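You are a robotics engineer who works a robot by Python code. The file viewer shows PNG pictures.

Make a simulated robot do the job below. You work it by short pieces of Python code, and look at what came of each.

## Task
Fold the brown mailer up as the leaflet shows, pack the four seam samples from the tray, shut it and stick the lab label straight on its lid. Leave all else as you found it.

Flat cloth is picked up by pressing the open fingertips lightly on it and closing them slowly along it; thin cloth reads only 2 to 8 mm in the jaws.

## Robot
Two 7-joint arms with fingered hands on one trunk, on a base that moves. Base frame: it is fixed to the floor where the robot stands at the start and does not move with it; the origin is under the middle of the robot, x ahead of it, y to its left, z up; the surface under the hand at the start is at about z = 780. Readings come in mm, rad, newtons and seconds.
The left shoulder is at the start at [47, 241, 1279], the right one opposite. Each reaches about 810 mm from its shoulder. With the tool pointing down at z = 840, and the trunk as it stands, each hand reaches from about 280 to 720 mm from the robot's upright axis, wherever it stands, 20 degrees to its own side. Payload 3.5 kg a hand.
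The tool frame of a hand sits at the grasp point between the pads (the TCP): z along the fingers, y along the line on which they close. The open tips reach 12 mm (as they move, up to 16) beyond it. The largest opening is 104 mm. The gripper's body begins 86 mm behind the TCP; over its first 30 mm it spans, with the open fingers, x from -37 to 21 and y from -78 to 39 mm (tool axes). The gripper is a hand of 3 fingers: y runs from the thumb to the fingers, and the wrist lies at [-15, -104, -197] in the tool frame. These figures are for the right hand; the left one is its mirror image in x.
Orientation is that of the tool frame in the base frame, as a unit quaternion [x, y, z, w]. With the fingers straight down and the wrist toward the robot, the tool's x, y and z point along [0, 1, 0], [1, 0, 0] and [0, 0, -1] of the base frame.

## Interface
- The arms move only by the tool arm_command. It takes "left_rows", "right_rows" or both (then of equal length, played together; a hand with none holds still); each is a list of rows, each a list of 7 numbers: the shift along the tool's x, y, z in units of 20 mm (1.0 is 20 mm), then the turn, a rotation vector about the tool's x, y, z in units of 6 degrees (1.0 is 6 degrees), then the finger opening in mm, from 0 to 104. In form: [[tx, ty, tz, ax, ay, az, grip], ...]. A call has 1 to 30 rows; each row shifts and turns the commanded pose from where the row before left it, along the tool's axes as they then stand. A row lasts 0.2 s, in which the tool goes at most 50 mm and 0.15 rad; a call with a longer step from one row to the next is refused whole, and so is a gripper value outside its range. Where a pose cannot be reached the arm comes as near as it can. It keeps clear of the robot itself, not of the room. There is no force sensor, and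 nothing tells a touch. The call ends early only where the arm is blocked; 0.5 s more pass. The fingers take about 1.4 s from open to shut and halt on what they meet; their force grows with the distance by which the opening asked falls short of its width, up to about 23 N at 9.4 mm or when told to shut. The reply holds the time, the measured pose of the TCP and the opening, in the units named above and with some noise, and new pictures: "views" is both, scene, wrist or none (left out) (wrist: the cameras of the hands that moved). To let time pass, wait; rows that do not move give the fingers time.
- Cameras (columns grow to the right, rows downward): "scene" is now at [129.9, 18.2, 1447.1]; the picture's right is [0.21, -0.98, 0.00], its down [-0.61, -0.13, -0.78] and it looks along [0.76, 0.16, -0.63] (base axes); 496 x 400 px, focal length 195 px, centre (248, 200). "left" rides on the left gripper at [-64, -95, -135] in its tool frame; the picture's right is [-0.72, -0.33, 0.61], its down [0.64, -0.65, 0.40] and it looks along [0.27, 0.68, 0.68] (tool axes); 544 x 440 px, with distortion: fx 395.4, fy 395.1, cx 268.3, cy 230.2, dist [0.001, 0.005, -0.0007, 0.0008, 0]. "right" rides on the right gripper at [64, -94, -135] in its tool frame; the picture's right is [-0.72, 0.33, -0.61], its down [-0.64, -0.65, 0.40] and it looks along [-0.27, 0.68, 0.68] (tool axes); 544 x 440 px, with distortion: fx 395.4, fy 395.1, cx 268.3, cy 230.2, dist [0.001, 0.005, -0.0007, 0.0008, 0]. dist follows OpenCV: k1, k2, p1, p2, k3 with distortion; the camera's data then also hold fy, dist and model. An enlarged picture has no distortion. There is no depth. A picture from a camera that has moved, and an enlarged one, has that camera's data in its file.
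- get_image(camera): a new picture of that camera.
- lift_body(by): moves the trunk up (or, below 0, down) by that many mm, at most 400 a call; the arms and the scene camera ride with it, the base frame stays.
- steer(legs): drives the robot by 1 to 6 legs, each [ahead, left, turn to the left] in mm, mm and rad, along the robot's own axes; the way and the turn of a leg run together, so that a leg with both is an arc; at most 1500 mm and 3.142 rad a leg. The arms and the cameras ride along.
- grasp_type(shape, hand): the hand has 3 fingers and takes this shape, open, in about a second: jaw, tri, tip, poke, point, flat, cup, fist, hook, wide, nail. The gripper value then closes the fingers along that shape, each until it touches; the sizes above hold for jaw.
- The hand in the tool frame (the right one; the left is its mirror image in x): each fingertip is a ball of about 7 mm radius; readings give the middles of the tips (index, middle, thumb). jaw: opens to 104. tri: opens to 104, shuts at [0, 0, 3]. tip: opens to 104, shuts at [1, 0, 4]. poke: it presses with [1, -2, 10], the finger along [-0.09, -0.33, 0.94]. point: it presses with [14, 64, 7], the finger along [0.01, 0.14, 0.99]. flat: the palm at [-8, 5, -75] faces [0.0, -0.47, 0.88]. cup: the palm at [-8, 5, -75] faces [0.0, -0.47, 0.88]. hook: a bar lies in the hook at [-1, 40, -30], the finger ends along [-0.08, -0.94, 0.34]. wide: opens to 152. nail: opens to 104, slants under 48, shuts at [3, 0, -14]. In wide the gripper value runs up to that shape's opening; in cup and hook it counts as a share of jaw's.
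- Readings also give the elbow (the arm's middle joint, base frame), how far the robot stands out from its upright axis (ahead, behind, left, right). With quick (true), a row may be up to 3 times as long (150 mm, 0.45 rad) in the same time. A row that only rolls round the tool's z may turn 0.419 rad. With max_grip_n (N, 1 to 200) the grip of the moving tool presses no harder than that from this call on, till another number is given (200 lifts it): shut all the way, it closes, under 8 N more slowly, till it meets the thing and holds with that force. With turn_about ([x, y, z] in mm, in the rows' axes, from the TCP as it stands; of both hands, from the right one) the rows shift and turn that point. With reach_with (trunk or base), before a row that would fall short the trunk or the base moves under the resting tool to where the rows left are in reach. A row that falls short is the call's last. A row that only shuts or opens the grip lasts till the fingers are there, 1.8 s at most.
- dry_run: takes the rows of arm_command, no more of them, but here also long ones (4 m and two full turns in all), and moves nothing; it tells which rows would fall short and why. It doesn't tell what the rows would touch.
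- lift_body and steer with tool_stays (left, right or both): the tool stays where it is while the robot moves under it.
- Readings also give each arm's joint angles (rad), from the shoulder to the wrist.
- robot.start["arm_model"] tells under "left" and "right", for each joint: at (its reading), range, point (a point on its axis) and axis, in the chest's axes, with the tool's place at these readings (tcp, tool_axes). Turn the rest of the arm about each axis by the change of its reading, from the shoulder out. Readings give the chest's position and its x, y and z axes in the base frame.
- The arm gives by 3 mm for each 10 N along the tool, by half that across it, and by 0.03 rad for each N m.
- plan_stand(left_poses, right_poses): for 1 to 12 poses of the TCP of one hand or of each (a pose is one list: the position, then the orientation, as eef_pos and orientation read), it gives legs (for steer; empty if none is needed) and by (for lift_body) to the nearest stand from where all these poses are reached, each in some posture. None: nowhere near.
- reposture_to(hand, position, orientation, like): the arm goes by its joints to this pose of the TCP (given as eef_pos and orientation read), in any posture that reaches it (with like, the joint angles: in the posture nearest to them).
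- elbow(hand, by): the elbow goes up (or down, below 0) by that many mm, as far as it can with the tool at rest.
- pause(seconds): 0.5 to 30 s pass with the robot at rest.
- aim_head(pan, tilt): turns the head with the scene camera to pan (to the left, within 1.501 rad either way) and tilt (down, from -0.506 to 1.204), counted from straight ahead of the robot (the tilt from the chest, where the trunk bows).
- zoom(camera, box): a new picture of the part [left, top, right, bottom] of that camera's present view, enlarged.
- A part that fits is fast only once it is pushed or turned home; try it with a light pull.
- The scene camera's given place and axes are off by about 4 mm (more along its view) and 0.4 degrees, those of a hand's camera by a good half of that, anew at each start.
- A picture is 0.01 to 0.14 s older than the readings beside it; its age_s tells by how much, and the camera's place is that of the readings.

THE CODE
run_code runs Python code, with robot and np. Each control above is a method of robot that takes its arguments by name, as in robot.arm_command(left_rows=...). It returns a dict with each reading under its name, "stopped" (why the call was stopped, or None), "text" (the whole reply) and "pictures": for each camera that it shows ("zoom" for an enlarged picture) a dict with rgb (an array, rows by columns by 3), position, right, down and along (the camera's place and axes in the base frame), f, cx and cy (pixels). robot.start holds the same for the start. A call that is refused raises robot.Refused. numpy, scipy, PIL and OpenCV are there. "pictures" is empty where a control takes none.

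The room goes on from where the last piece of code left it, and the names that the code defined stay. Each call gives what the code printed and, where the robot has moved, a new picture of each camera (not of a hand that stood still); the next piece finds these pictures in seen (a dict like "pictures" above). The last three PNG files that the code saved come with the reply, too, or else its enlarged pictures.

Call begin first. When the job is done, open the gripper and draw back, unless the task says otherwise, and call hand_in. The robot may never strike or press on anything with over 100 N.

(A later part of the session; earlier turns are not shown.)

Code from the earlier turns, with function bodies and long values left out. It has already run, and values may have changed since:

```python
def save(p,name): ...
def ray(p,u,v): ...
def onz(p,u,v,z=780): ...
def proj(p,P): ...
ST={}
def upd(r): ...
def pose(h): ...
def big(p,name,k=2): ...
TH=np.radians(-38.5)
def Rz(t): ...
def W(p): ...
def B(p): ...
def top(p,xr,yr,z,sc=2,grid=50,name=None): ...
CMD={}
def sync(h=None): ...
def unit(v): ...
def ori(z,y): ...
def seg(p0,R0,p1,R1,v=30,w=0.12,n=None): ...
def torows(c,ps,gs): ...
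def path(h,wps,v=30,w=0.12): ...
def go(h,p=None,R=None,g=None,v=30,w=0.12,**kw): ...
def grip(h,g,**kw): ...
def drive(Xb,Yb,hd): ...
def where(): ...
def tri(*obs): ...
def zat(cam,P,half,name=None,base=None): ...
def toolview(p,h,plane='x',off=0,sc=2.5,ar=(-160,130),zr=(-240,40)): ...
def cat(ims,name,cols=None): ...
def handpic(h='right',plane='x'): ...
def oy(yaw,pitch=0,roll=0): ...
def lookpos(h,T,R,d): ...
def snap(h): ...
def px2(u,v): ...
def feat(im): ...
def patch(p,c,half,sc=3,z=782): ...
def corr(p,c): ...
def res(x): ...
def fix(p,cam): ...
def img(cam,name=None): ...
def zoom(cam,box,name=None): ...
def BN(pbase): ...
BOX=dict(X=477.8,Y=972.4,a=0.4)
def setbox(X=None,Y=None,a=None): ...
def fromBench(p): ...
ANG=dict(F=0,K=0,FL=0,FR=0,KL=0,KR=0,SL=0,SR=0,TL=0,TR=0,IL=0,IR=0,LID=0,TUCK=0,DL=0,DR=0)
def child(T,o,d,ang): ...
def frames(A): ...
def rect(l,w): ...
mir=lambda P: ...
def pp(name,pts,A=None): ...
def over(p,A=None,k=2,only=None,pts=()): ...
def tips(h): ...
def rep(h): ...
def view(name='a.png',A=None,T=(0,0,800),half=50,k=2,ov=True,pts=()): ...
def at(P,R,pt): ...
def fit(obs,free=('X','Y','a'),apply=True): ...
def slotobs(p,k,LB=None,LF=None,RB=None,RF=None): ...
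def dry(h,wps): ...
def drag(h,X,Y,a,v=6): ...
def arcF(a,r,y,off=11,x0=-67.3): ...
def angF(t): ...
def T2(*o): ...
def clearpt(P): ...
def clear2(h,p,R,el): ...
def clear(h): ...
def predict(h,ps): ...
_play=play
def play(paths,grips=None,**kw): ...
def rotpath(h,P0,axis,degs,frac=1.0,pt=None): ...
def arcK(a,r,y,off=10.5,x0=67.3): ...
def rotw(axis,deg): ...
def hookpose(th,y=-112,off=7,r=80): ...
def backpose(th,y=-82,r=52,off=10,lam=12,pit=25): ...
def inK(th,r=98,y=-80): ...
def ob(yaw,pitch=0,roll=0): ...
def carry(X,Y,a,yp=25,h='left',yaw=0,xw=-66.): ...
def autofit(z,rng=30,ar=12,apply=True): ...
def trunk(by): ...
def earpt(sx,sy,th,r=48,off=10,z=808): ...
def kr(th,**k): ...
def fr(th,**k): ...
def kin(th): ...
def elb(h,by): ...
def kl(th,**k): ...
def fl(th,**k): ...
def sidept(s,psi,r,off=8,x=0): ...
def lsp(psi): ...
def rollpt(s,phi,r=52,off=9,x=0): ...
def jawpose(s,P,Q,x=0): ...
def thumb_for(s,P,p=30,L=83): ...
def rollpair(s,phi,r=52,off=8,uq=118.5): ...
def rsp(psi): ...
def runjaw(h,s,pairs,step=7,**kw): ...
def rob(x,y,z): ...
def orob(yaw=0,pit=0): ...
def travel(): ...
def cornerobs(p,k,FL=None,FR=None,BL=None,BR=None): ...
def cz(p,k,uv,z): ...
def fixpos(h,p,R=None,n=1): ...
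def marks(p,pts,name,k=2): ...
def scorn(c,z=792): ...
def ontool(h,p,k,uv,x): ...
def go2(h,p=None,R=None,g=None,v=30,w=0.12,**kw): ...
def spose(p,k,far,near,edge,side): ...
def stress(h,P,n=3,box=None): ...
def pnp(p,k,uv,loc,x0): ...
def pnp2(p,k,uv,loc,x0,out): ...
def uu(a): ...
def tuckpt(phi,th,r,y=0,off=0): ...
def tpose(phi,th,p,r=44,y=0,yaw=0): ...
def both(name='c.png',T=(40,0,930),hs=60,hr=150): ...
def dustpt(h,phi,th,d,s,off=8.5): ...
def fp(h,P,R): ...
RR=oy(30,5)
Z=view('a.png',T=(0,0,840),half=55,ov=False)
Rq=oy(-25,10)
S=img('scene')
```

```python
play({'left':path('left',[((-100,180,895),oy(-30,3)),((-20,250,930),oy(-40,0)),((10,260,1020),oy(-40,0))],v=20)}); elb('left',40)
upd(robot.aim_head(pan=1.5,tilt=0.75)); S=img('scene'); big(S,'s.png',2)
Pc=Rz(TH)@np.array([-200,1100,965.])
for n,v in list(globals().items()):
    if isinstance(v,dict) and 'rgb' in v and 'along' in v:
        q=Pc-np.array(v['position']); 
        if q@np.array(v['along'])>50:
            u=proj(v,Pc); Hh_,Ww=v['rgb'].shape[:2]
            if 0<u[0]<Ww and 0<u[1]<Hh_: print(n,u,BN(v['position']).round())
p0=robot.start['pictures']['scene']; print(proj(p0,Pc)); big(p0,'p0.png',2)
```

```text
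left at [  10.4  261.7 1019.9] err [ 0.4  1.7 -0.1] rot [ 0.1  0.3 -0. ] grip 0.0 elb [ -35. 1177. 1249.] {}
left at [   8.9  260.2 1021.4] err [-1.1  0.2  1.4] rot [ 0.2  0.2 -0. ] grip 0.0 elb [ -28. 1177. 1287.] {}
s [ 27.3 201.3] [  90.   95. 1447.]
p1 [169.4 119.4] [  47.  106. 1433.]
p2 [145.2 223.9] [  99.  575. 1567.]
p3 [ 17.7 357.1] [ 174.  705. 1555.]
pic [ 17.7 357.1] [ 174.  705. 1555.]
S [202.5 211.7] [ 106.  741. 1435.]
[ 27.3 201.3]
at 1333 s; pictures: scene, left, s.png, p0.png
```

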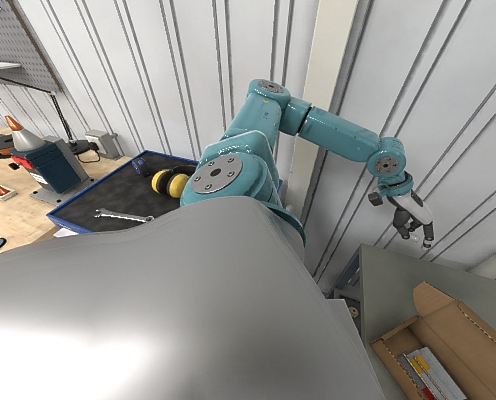

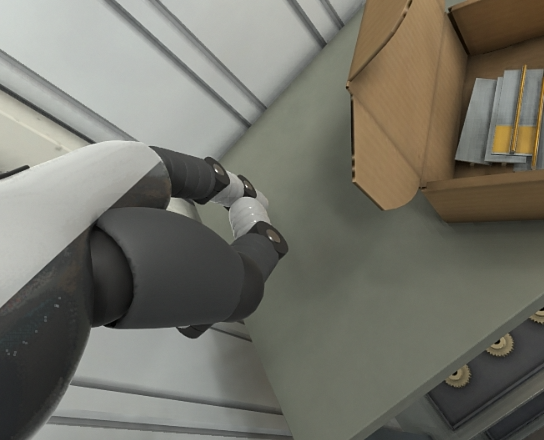

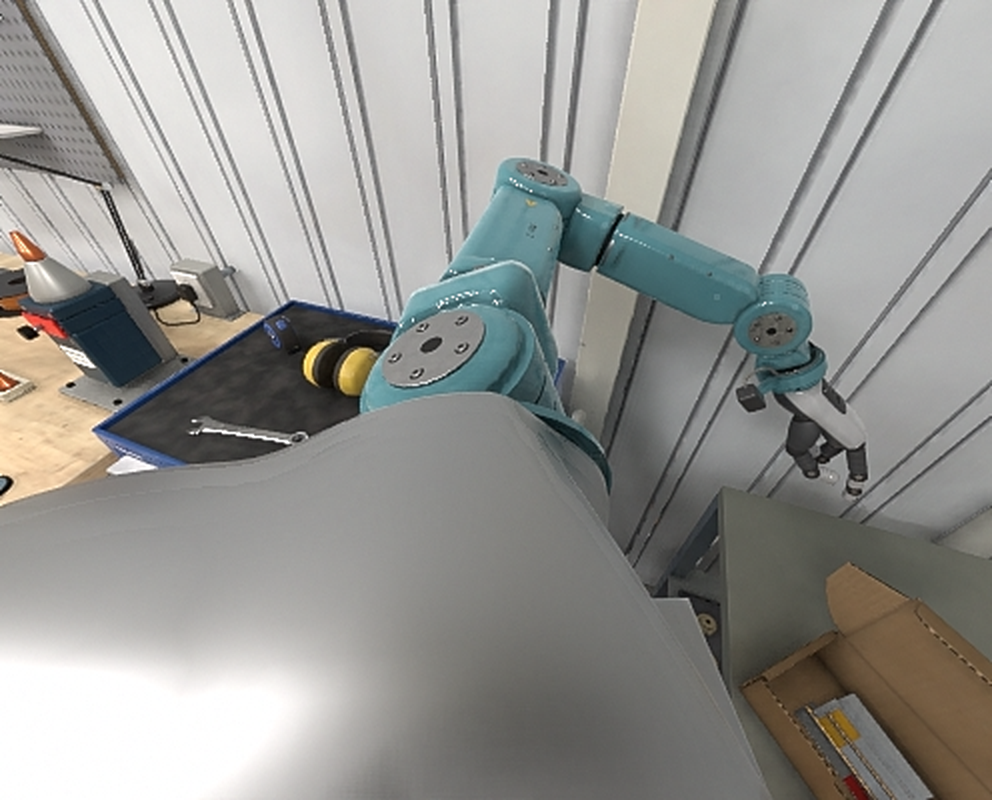

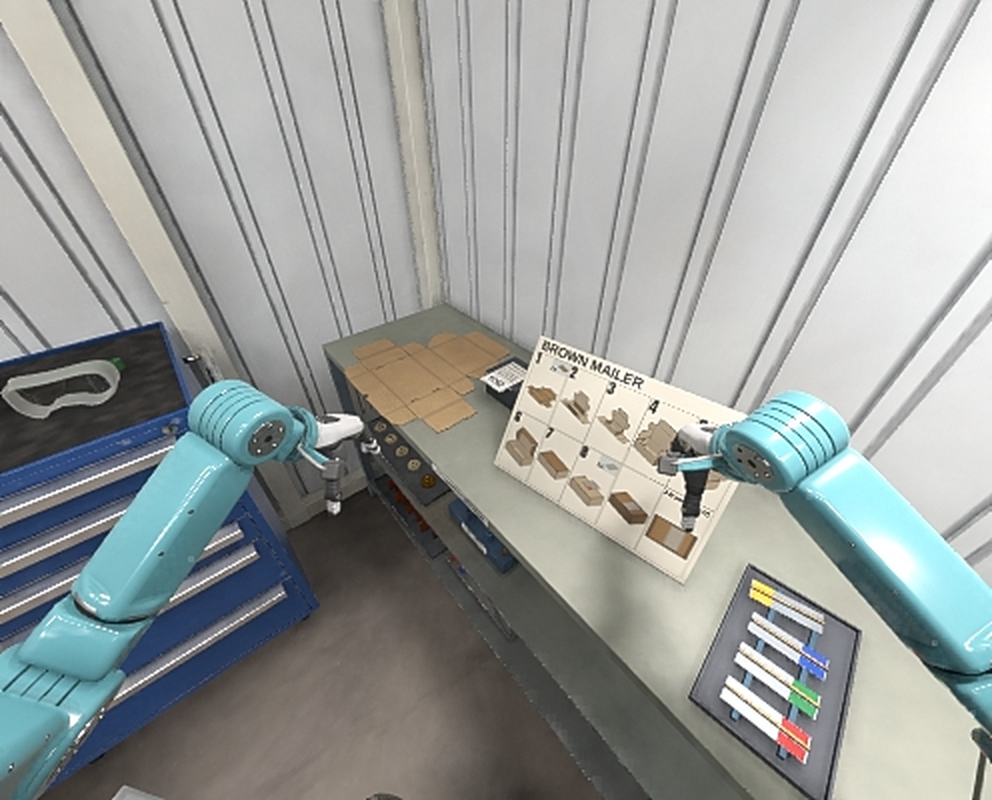

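```python
upd(robot.aim_head(pan=0.2,tilt=0.95))
fit(cornerobs(Z,2,FL=(226,591),FR=(825,531),BL=(218,300),BR=(757,249))+[(Z,2,46,125,'DL',(59,-103)),(Z,2,906,42,'DR',(59,103)),(Z,2,199,49,'LID',(129.5,98)),(Z,2,757,1,'LID',(129.5,-98))],free=('X','Y','a','LID','DL'))
print(tips('right')[0],BN(W((-68,110,780))))
Z=view('a.png',T=(0,0,850),half=62)
```

```text
{'X': np.float64(488.9), 'Y': np.float64(941.8), 'a': np.float64(43.9), 'LID': np.float64(5.0), 'DL': np.float64(4.2)} res [-5.  6.  6.  2. -2. -6.  2. -6. -7.  0.  6. -1. -3. -1.  3. -1.]
[-28.2 -97.  858.4] [363.6 973.8 780. ]
at 1334 s; pictures: scene, a.png
```

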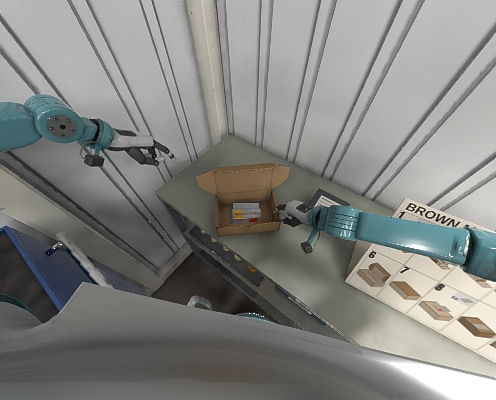

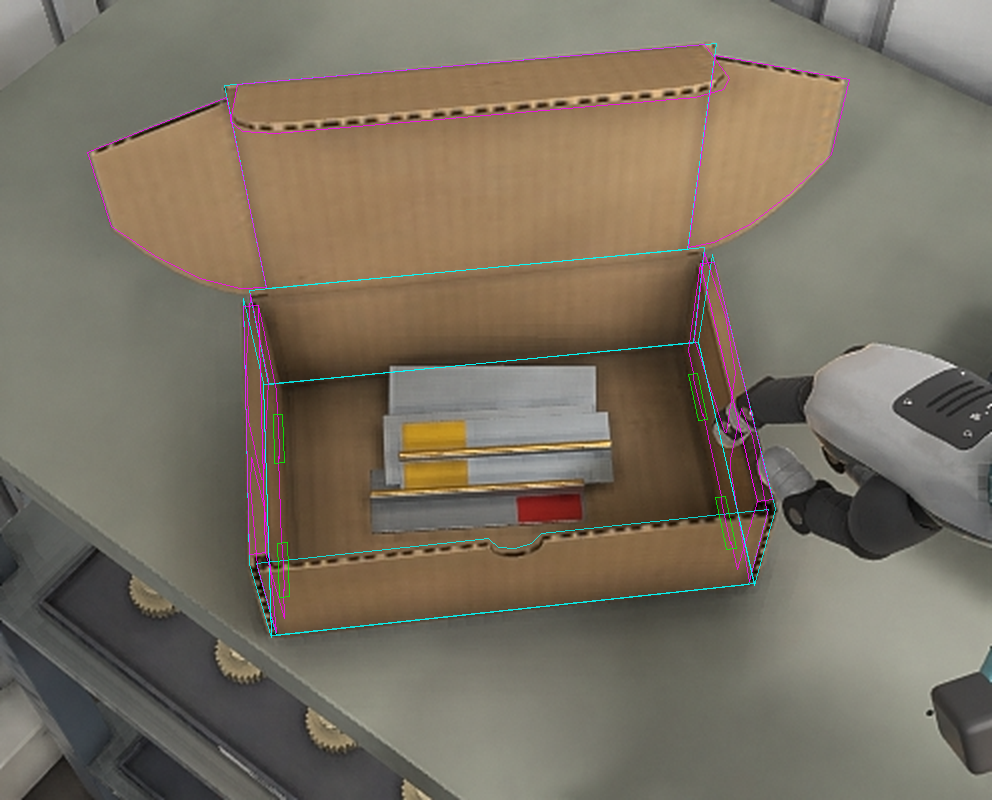

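```python
sync()
RRc=CMD['right'][1]
play({'right':path('right',[fp('right',(-28,-98,900),RRc),fp('right',(-50,-140,930),RRc)],v=12)})
Rq=oy(-35,15)
play({'left':path('left',[fp('left',(20,190,960),Rq),fp('left',(45,114,900),Rq),fp('left',(58,114,878),Rq)],v=18)})
play({'left':path('left',[fp('left',(94,112,878),Rq)],v=5)})
play({'left':path('left',[fp('left',(65,116,885),Rq),fp('left',(20,190,940),Rq)],v=15)})
Z=view('a.png',T=(10,0,850),half=62,ov=False)
```

```text
right at [-103.8 -177.6  924.7] err [-1.8 -0.1 -0.3] rot [ 0.  -0.2 -0. ] grip 0.0 elb [ 523.  358. 1185.] {}
left at [ 17.8 160.1 861.2] err [ 0.5  0.  -1.2] rot [ 0.1 -0.3 -0.2] grip 0.0 elb [  55. 1175. 1203.] {}
left at [ 52.9 157.1 861.5] err [-0.4 -1.  -0.9] rot [ 0.1 -0.3 -0.2] grip 0.0 elb [  73. 1174. 1207.] {}
left at [-20.2 235.1 925.1] err [ 0.6 -1.   0.7] rot [ 0.1 -0.3 -0.2] grip 95.9 elb [ -60. 1171. 1246.] {}
at 1345 s; pictures: scene, right, left, a.png
```

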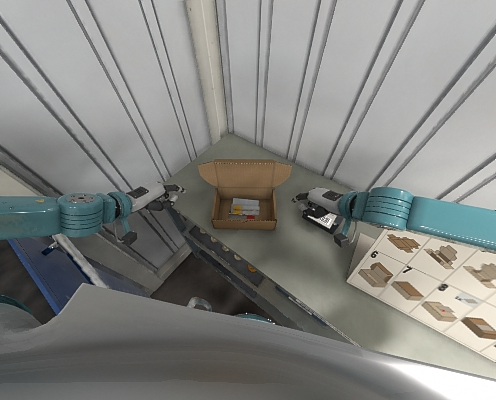

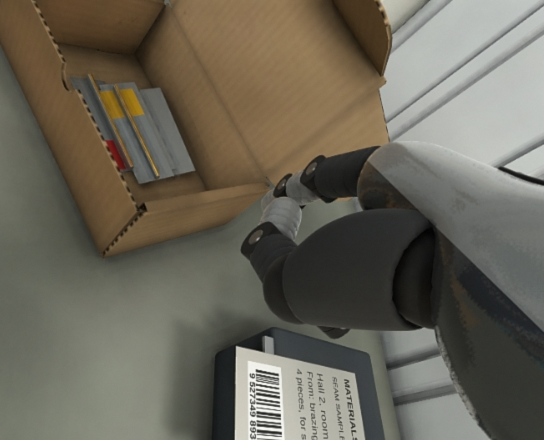

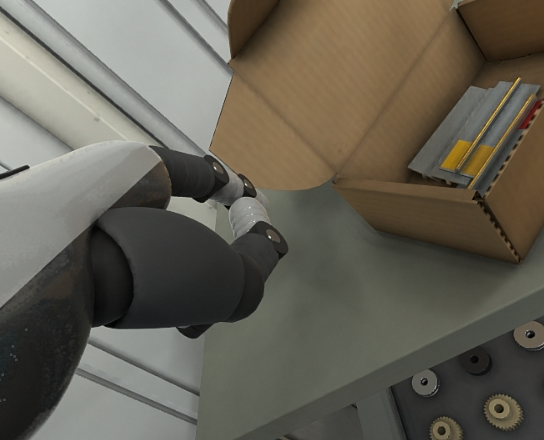

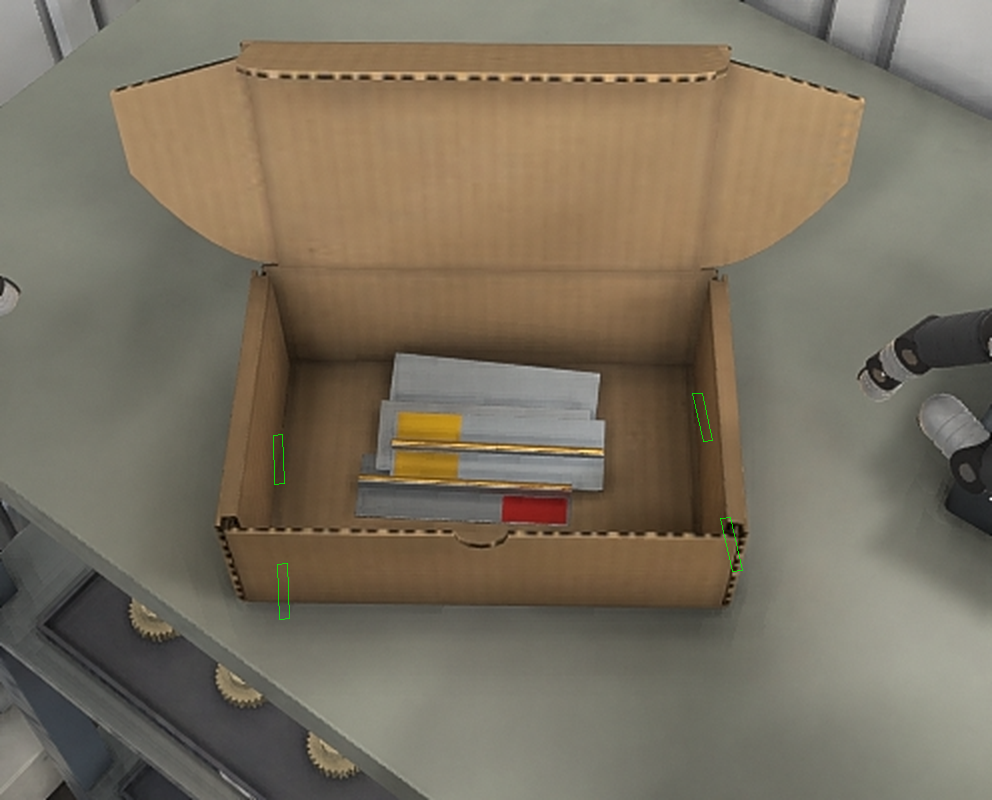

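```python
def fullobs(Z,FL,FR,BL,BR,bl=None,br=None): return cornerobs(Z,2,FL,FR,BL,BR)+[(Z,2,*uv,'base',q) for uv,q in ((bl,(-68.5,109,-2)),(br,(-68.5,-109,-2))) if uv]
fit(fullobs(Z,(215,525),(747,533),(251,272),(727,276),(240,600),(728,606)),free=('X','Y','a'))
fit([(Z,2,110,93,'DL',(59,-103)),(Z,2,865,98,'DR',(59,103)),(Z,2,241,42,'LID',(129.5,98)),(Z,2,731,46,'LID',(129.5,-98)),(Z,2,490,269,'K',(68,0)),(Z,2,490,79,'TUCK',(63,0))],free=('K','LID','DL','DR','TUCK'))
RH=oy(45,5)
wps=[fp('right',(-60,-60,935),RH),fp('right',(-45,104.7,915),RH),fp('right',(-45,104.7,870),RH)]
dry('right',wps); print(predict('right',path('right',wps)))
```

```text
{'X': np.float64(496.4), 'Y': np.float64(955.5), 'a': np.float64(36.4)} res [-3. -1.  3. -2. -1. -5.  1. -4. -0.  5.  0.  5.]
{'K': np.float64(88.7), 'LID': np.float64(-3.3), 'DL': np.float64(-0.3), 'DR': np.float64(-1.1), 'TUCK': np.float64(63.4)} res [ -6.  -2.   4.  -1.  -3.  -1.   0.  -0.  -1.   0. -11.   0.]
every row is in reach
{'cab': np.float64(238.03600702513086), 'leaf': np.float64(95.95481692157676), 'wall': np.float64(263.0589601054461), 'disp': np.float64(163.77530647284811), 'bench': np.float64(152.67060973609796)}
at 1345 s; pictures: scene
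```

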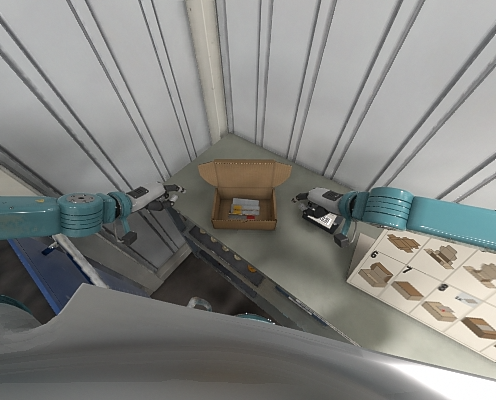

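```python
ANG.update(K=86,LID=-1,DL=0,DR=0)
Z0=view('b.png',T=(10,0,850),half=62)
play({'right':path('right',wps,v=18)}); sync('right')
for z in (863,859): go('right',*fp('right',(-45,104.7,z),RH),v=3,quiet=True); print(z,tips('right')[0])
RL=oy(-55,-8)
play({'left':path('left',[fp('left',(60,215,930),RL),fp('left',(105,190,920),RL),fp('left',dustpt('left',-5,0,50,64,20),RL)],v=15)})
print(tips('left')[0])
Z=view('a.png',T=(10,40,850),half=62)
```

```text
right at [-80.5  49.6 863.9] err [-1.3 -0.9 -0.9] rot [ 0.   0.1 -0.1] grip 0.0 elb [ 484.  568. 1123.] {}
863 [-42.8 105.9 864.1]
859 [-43.4 106.  859.5]
left at [ 74.4 205.  921.3] err [ 0.2 -1.3 -0. ] rot [-0.1 -0.3  0. ] grip 95.9 elb [ 123. 1170. 1256.] {}
[ 98.5 146.2 912.4]
at 1354 s; pictures: scene, right, left, b.png, a.png
```

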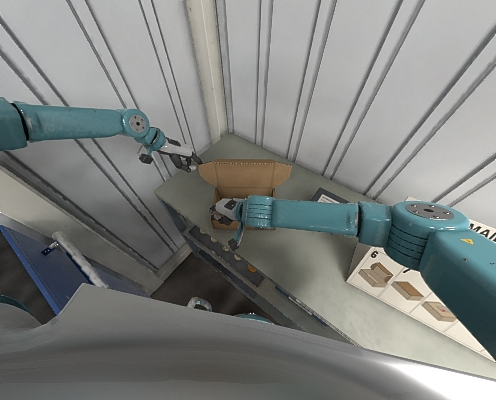

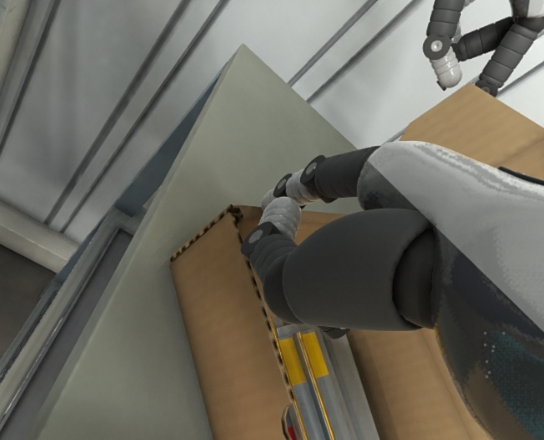

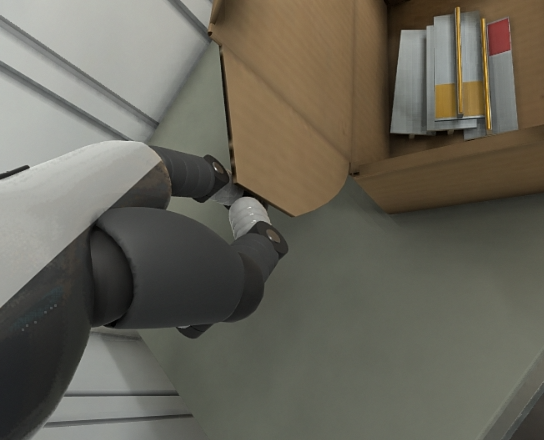

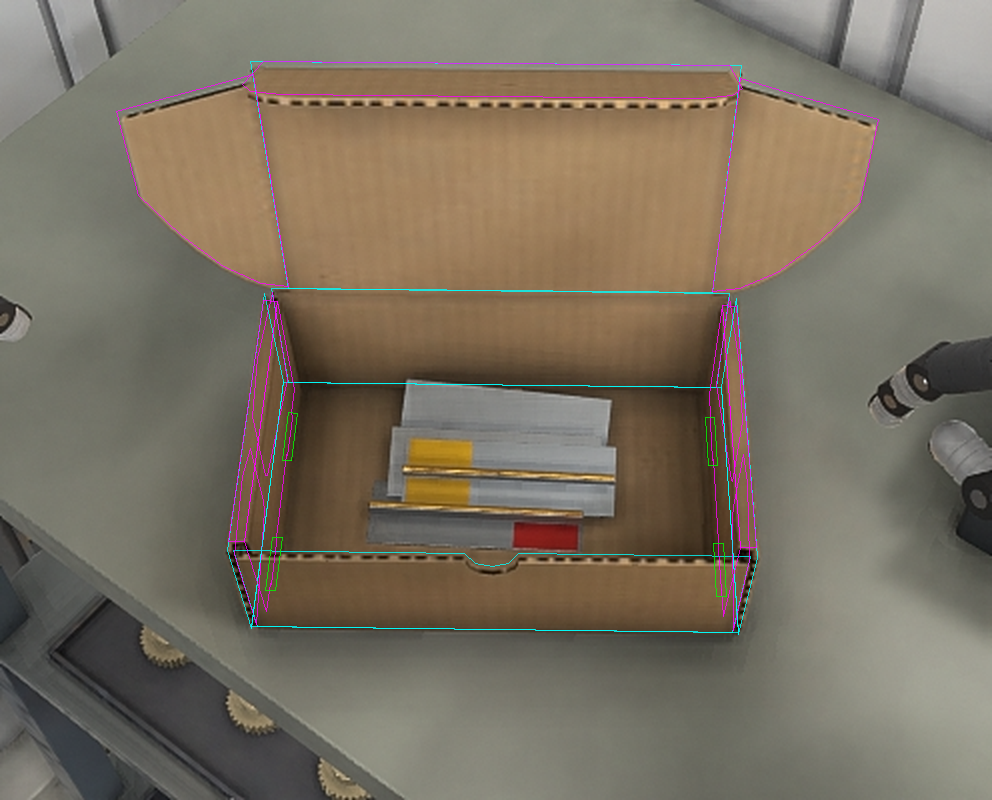

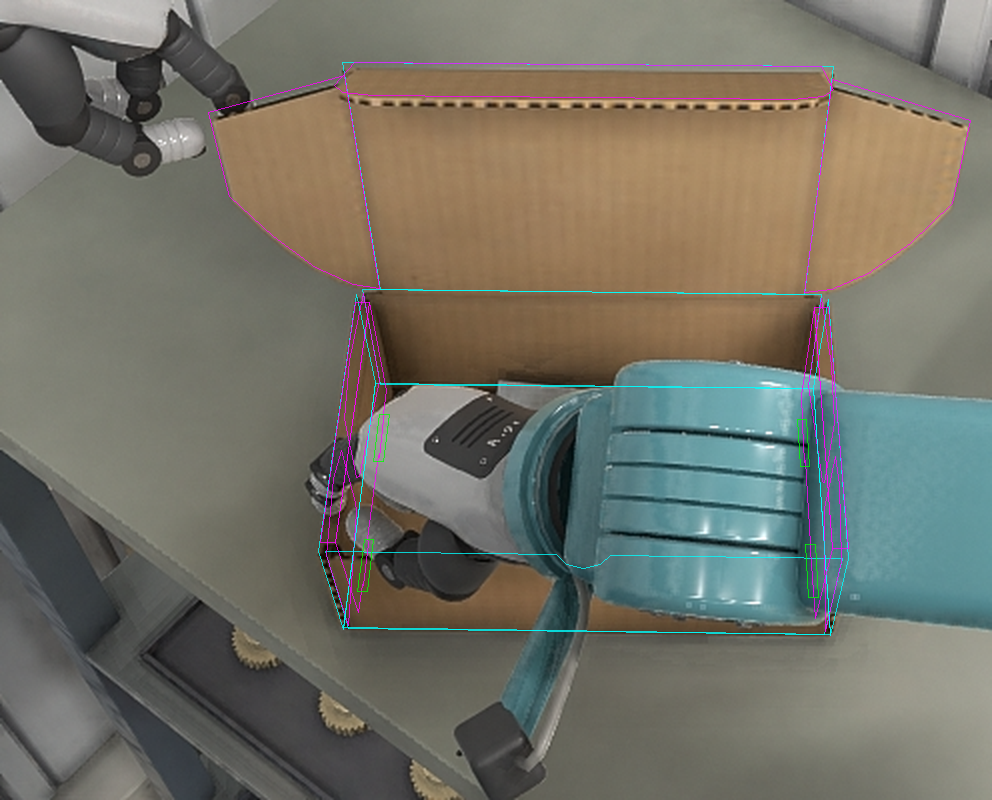

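```python
ANG.update(K=86,LID=0.3)
go('right',*fp('right',(-45.5,103.7,852),RH),v=3,quiet=True); print(tips('right')[0])
wps=[fp('left',dustpt('left',-3.7,th,49,64),oy(-55,-8+th*0.15)) for th in range(0,46,9)]
play({'left':path('left',wps,v=6)}); print(tips('left')[0],tips('right')[0])
Z=view('a.png',dict(ANG,DL=45),T=(10,40,850),half=62)
```

```text
[-44.1 106.3 855.1]
left at [ 24.9 197.9 917.5] err [ 0.9  0.4 -0.3] rot [-0.5 -0.2 -0.3] grip 95.9 elb [  66. 1185. 1260.] {}
[ 50.7 139.4 917.5] [-45.9 106.  857.1]
at 1359 s; pictures: scene, right, left, a.png
```

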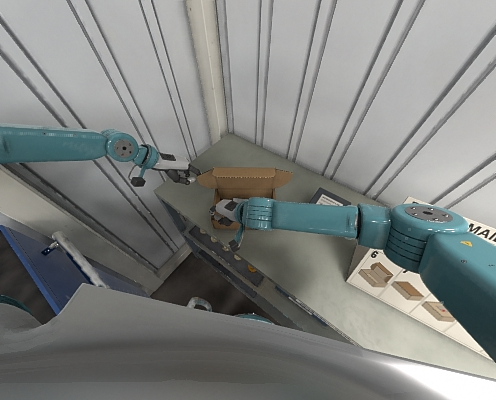

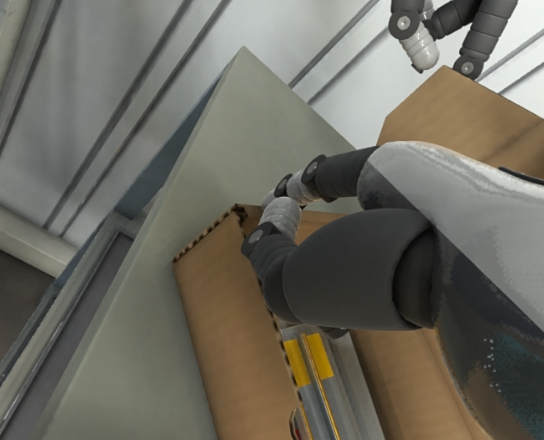

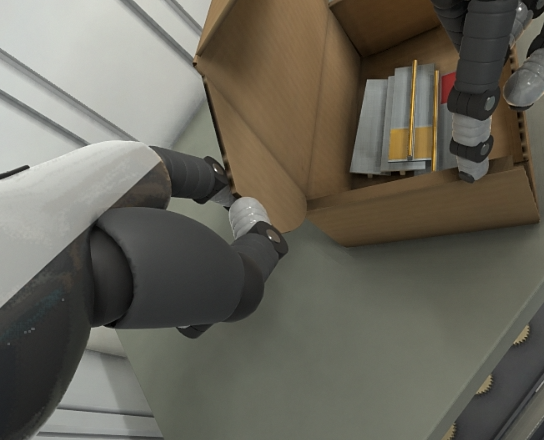

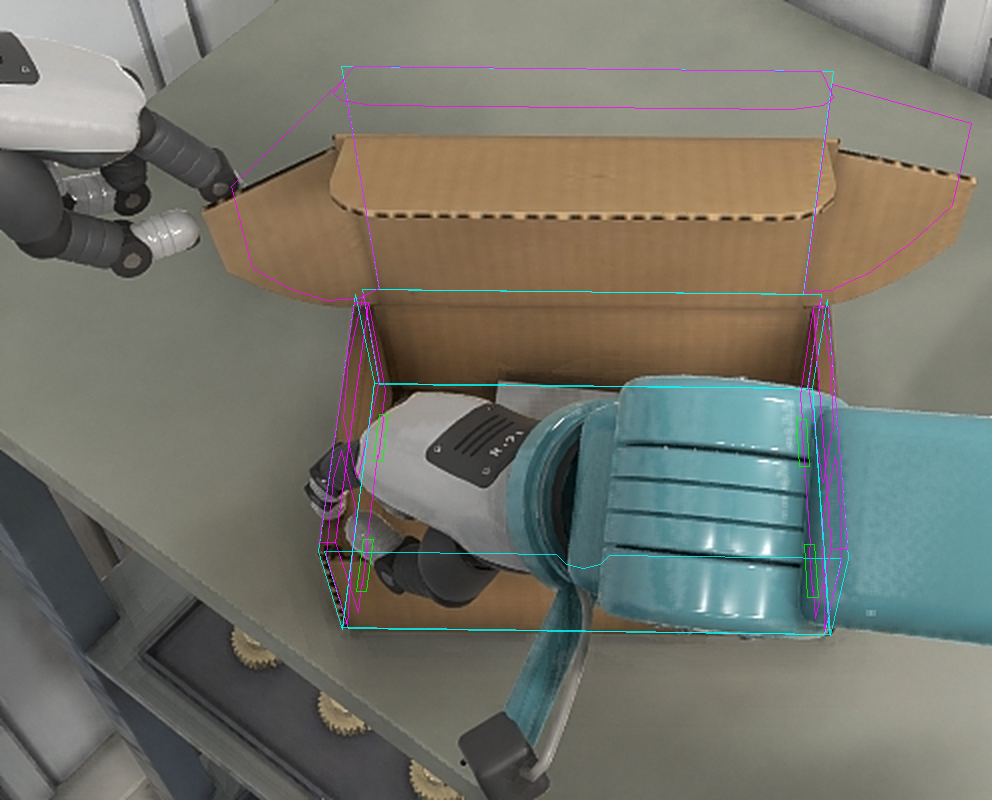

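```python
A0=dict(ANG)
fit([(Z,2,203,208,'DL',(59,-103)),(Z,2,228,272,'DL',(59,-57)),(Z,2,977,179,'DR',(59,103)),(Z,2,334,135,'LID',(129.5,98)),(Z,2,838,140,'LID',(129.5,-98)),(Z,2,590,307,'K',(68,0)),(Z,2,590,217,'TUCK',(63,0))],free=('K','LID','DL','DR','TUCK'))
def local(n,P,A=None):
    T=frames(A or ANG)[n]; return (np.asarray(P)-T[:3,3])@T[:3,:3]
print(local('DL',tips('left')[0]))
H=img('left'); over(H,k=2).save('h.png')
```

```text
{'K': np.float64(92.4), 'LID': np.float64(6.4), 'DL': np.float64(18.8), 'DR': np.float64(-0.1), 'TUCK': np.float64(63.1)} res [ -7.   3.  -5.  -0.   2.  -0.  -3.  -2.   2.  -2.   1.  -2. -11.   0.]
[ 40.3 -68.4 -10.1]
at 1359 s; pictures: h.png
```

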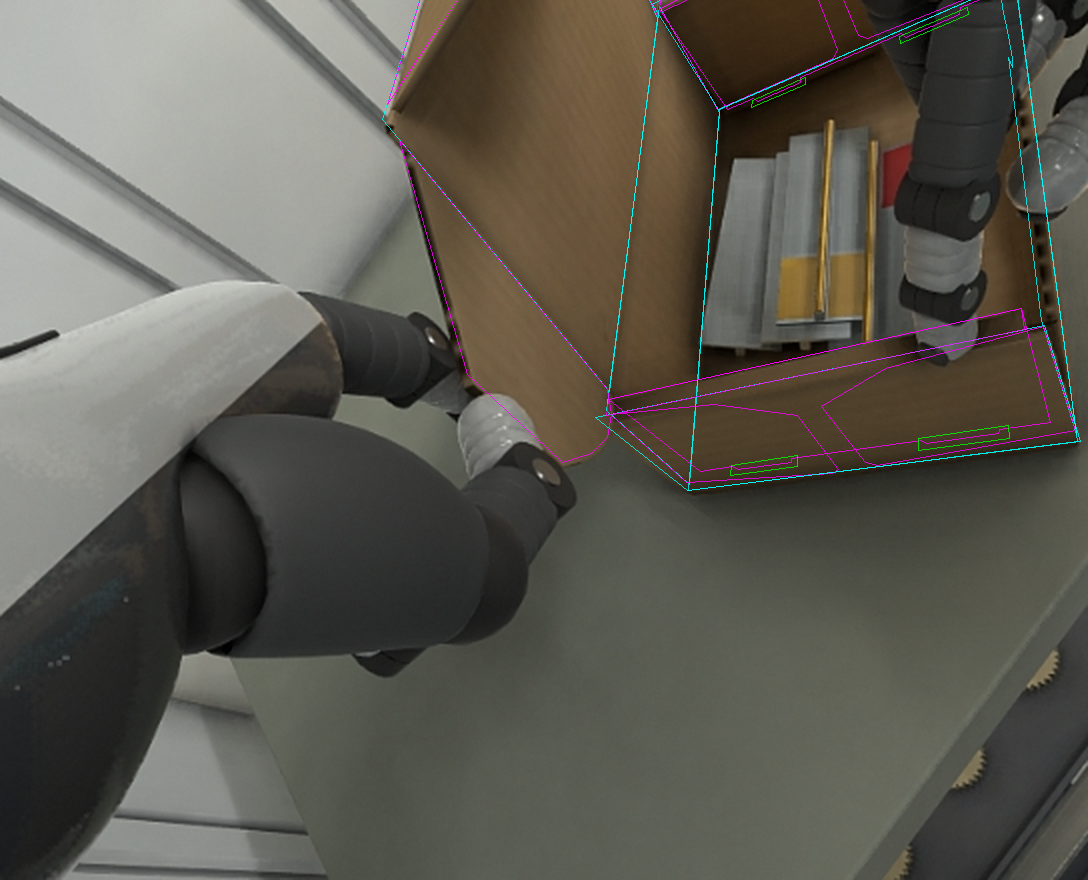

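```python
R_=CMD['left'][1]
play({'left':path('left',[fp('left',dustpt('left',8,17,41,66,13),R_),fp('left',dustpt('left',8,17,52,63,13),R_),fp('left',dustpt('left',8.8,19,52,63,8.5),R_)],v=5)})
wps=[fp('left',dustpt('left',ph,th,51,63),oy(-55,-2+(th-19)*0.15)) for ph,th in ((9.5,28),(10,37),(10,46),(10,55))]
play({'left':path('left',wps,v=6)}); print(tips('left')[0],tips('right')[0])
Z=view('a.png',dict(ANG,DL=55,LID=7.6),T=(10,40,850),half=62)
```

```text
left at [ 22.7 208.3 913. ] err [ 0.3 -0.5 -0.1] rot [-0.4 -0.1 -0.2] grip 95.9 elb [  61. 1183. 1259.] {}
left at [ -5.2 191.2 901.9] err [ 1.2 -1.8 -0.9] rot [-0.2 -0.3 -0. ] grip 95.9 elb [  42. 1183. 1248.] {}
[ 19.3 132.3 906.6] [-46.1 105.3 856.5]
at 1363 s; pictures: scene, right, left, a.png
```

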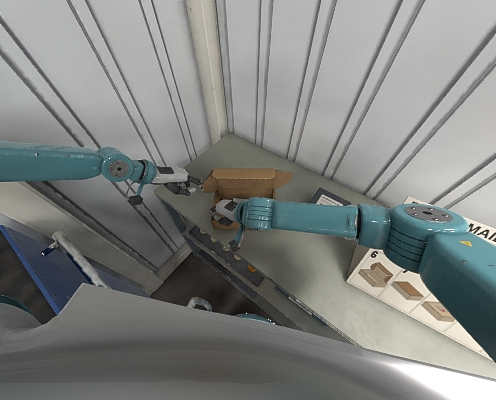

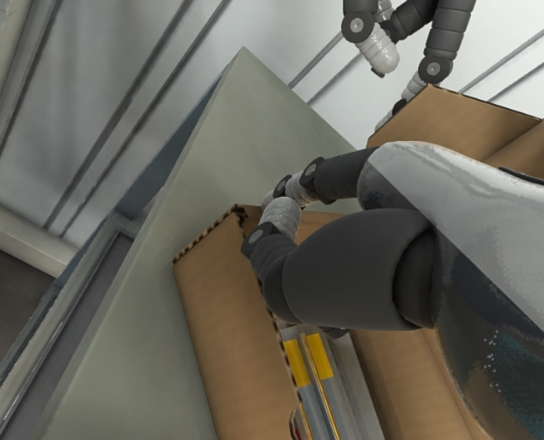

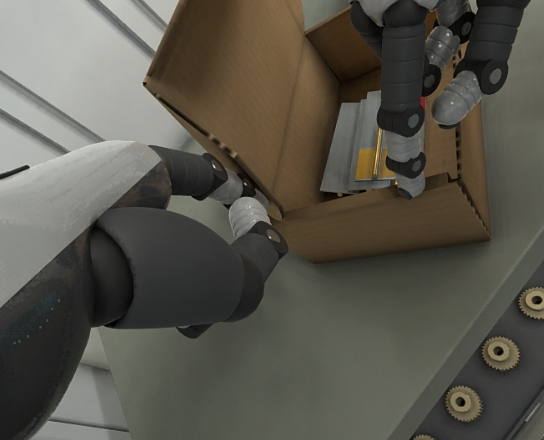

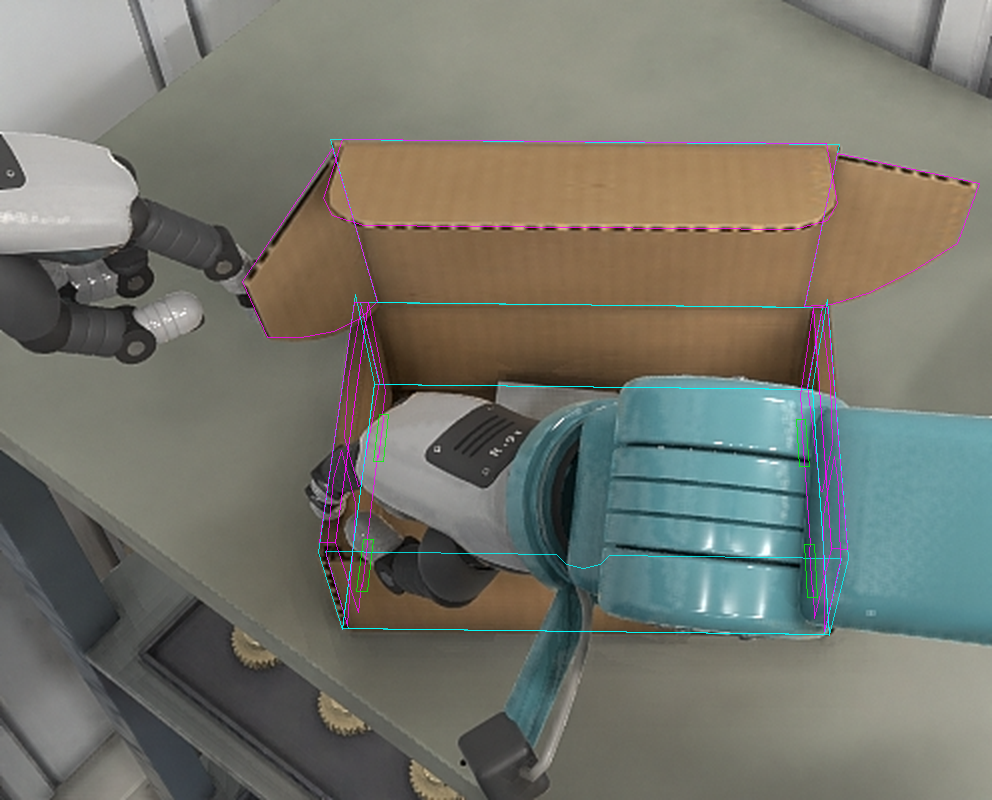

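```python
wps=[fp('left',dustpt('left',ph,th,49,64),oy(-55,3+(th-55)*0.28)) for ph,th in ((8,64),(6,73),(4,82),(3,91),(3,101))]
play({'left':path('left',wps,v=6)}); print(tips('left')[0],tips('right')[0])
A=dict(ANG,DL=101,LID=0.6)
Z=view('a.png',A,T=(10,40,850),half=62)
H=img('left'); over(H,A,k=2).save('h.png')
```

```text
left at [-10.9 153.5 894.4] err [ 0.  -0.5 -0.8] rot [-0.3 -0.1 -0.3] grip 95.9 elb [  34. 1178. 1221.] {}
[ 11.7  95.2 912.6] [-46.  105.  856.4]
at 1365 s; pictures: scene, right, left, a.png, h.png
```

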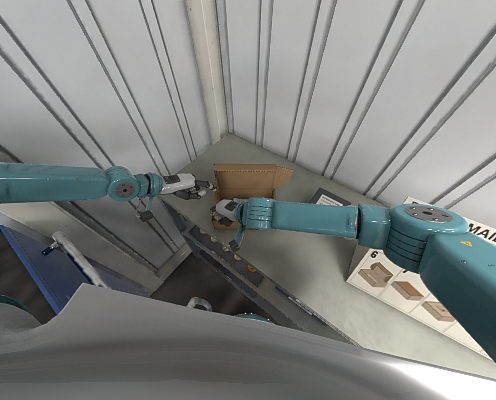

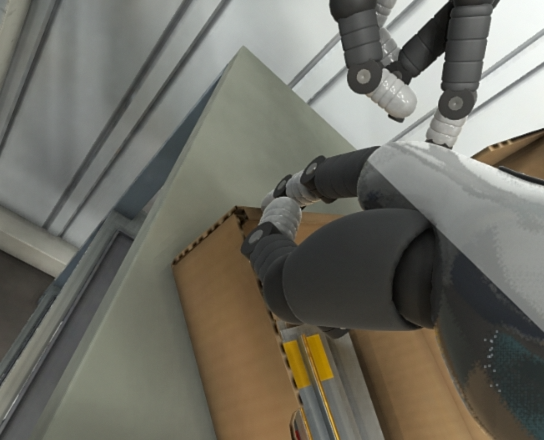

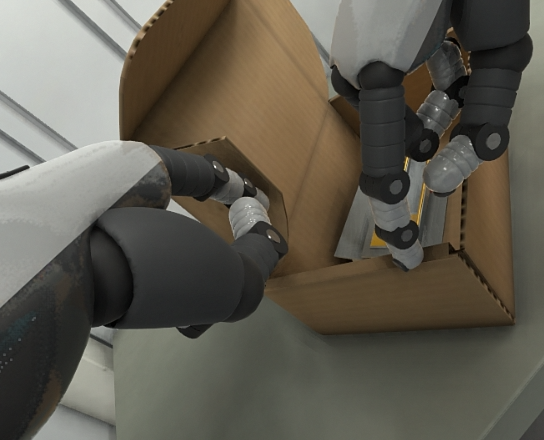

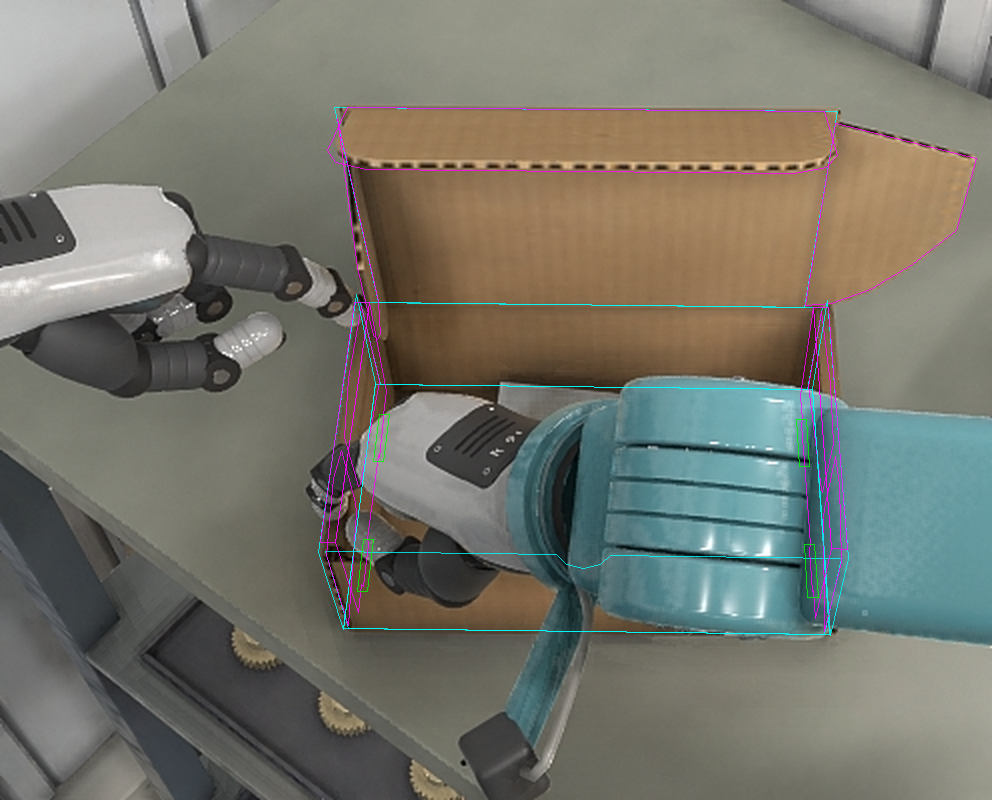

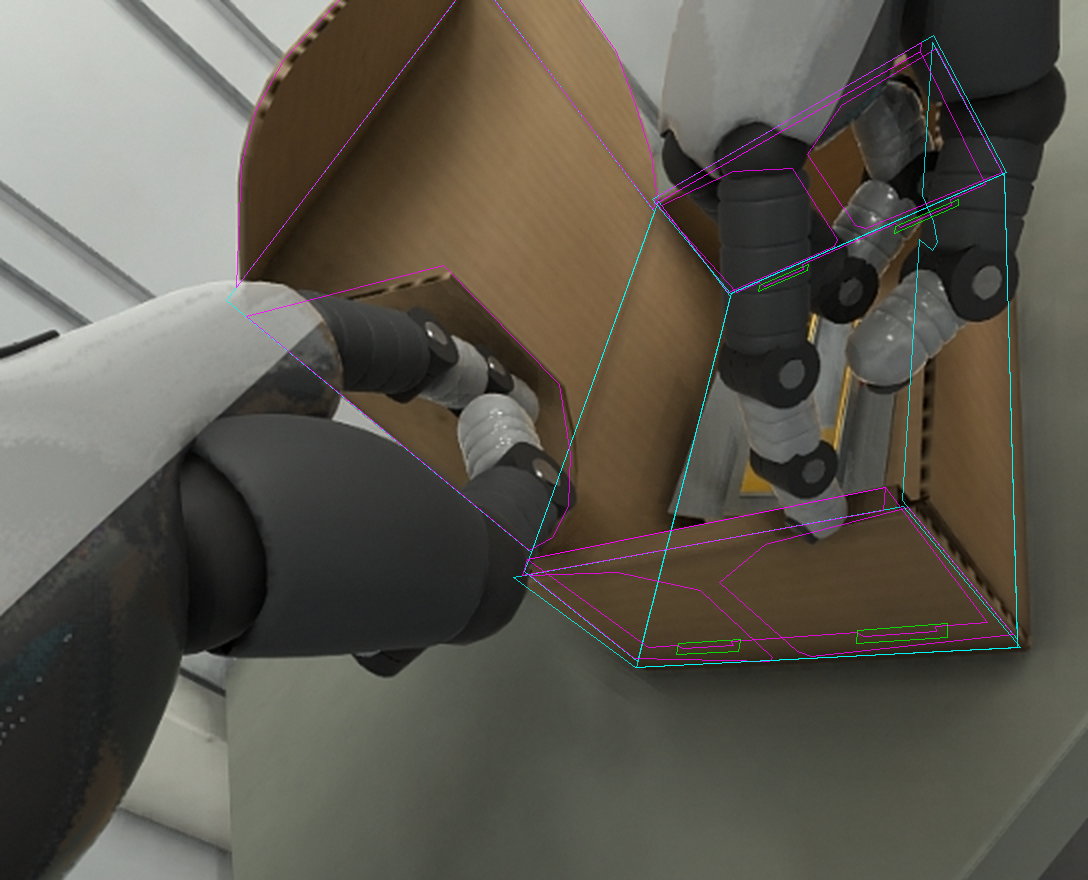

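```python
wps=[fp('left',dustpt('left',3,th,49,64),oy(-55,12)) for th in (90,78,66,54)]+[fp('left',(10,190,935),oy(-55,8))]
play({'left':path('left',wps,v=8)})
play({'right':path('right',[fp('right',(-48,103,910),RH),fp('right',(-60,-60,940),RH),fp('right',(-20,-185,960),RH)],v=18)})
A=dict(ANG,K=90,LID=0,DL=68)
Z=view('a.png',A,T=(10,0,850),half=62)
```

```text
left at [-13.5 246.1 927. ] err [-0.1 -2.4  0.2] rot [-0.3 -0.4  0.1] grip 95.9 elb [ -25. 1174. 1239.] {}
right at [ -54.2 -238.2  955.6] err [-0.   1.   0.8] rot [-0.  -0.1  0. ] grip 0.0 elb [ 534.  353. 1244.] {}
at 1374 s; pictures: scene, right, left, a.png
```

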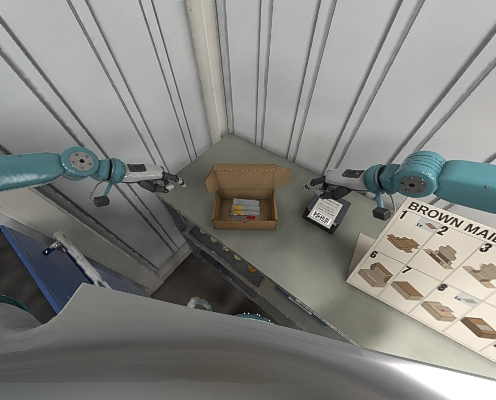

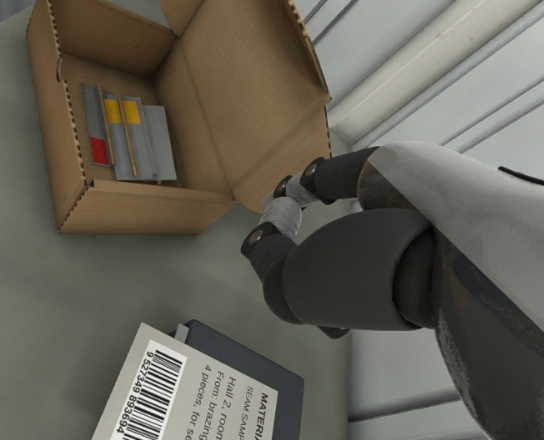

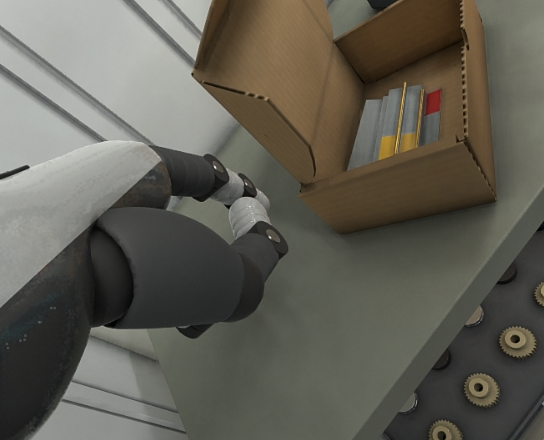

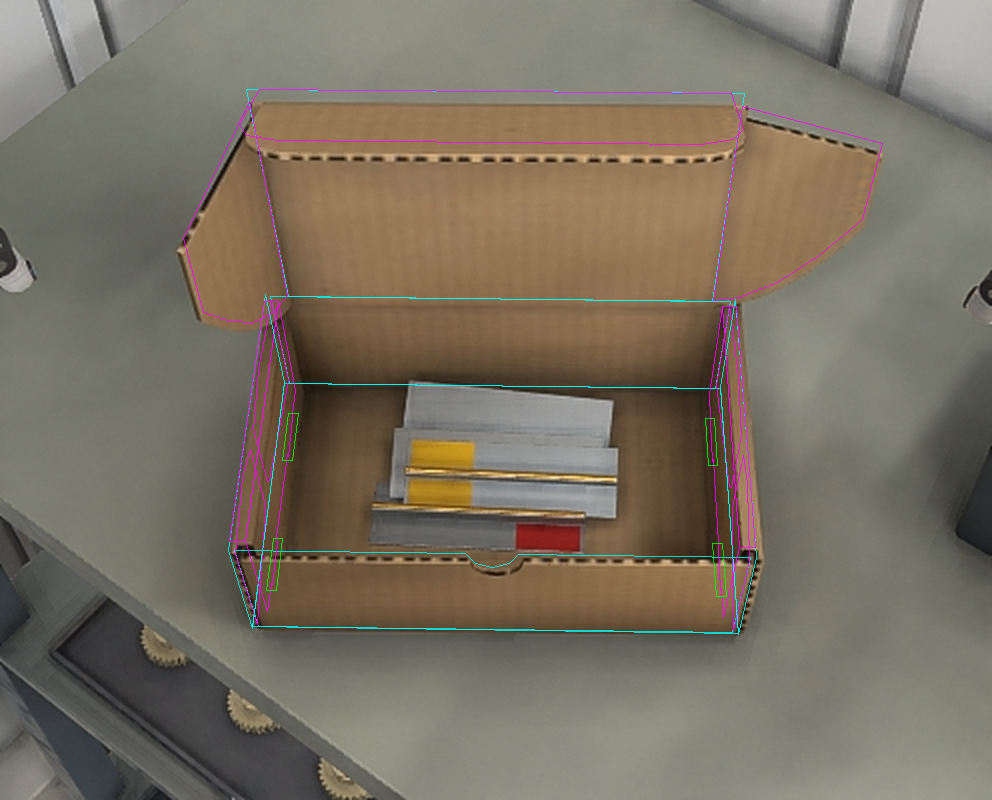

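```python
def shift(dx,dy,da=0):
    o=BN(W((dx,dy,0))); setbox(o[0],o[1],BOX['a']+da); print(BOX)
shift(-1.2,-1.3); ANG.update(K=90,LID=1.8,DL=65,DR=0,TUCK=63)
LH=oy(-45,5); RR=oy(45,-8)
elb('right',15)
w_r=[fp('right',(60,-200,950),RR),fp('right',(100,-190,925),RR),fp('right',dustpt('right',2,0,52,63,20),RR)]
if dry('right',w_r):
    play({'right':path('right',w_r,v=15)})
    play({'left':path('left',[fp('left',(-50,150,945),LH),fp('left',(-60,40,945),LH),fp('left',(-45,-104.7,915),LH),fp('left',(-45,-104.7,868),LH)],v=18)}); sync()
    for z in (860,856): go('left',*fp('left',(-45,-104.7,z),LH),v=3,quiet=True); print(z,tips('left')[0])
    print(tips('right')[0])
    Z=view('a.png',T=(10,-40,850),half=62)
```

```text
{'X': 496.1993207128446, 'Y': 953.777140464168, 'a': 36.35129979416693}
right at [ -52.9 -236.5  955.9] err [0.1 1.4 1.1] rot [-0.  -0.1  0. ] grip 0.0 elb [ 534.  356. 1258.] {}
every row is in reach
right at [  52.  -202.9  923.8] err [0.8 0.9 0.6] rot [ 0.2 -0.1 -0.1] grip 0.0 elb [ 540.  512. 1232.] {}
left at [-79.5 -52.6 862.6] err [-1.1 -1.6 -0.4] rot [-0.1 -0.4 -0. ] grip 95.9 elb [ 177. 1110. 1129.] {}
860 [ -43.8 -105.5  861. ]
856 [ -42.3 -104.5  857.4]
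[  86.2 -150.8  914.9]
at 1385 s; pictures: scene, right, left, a.png
```

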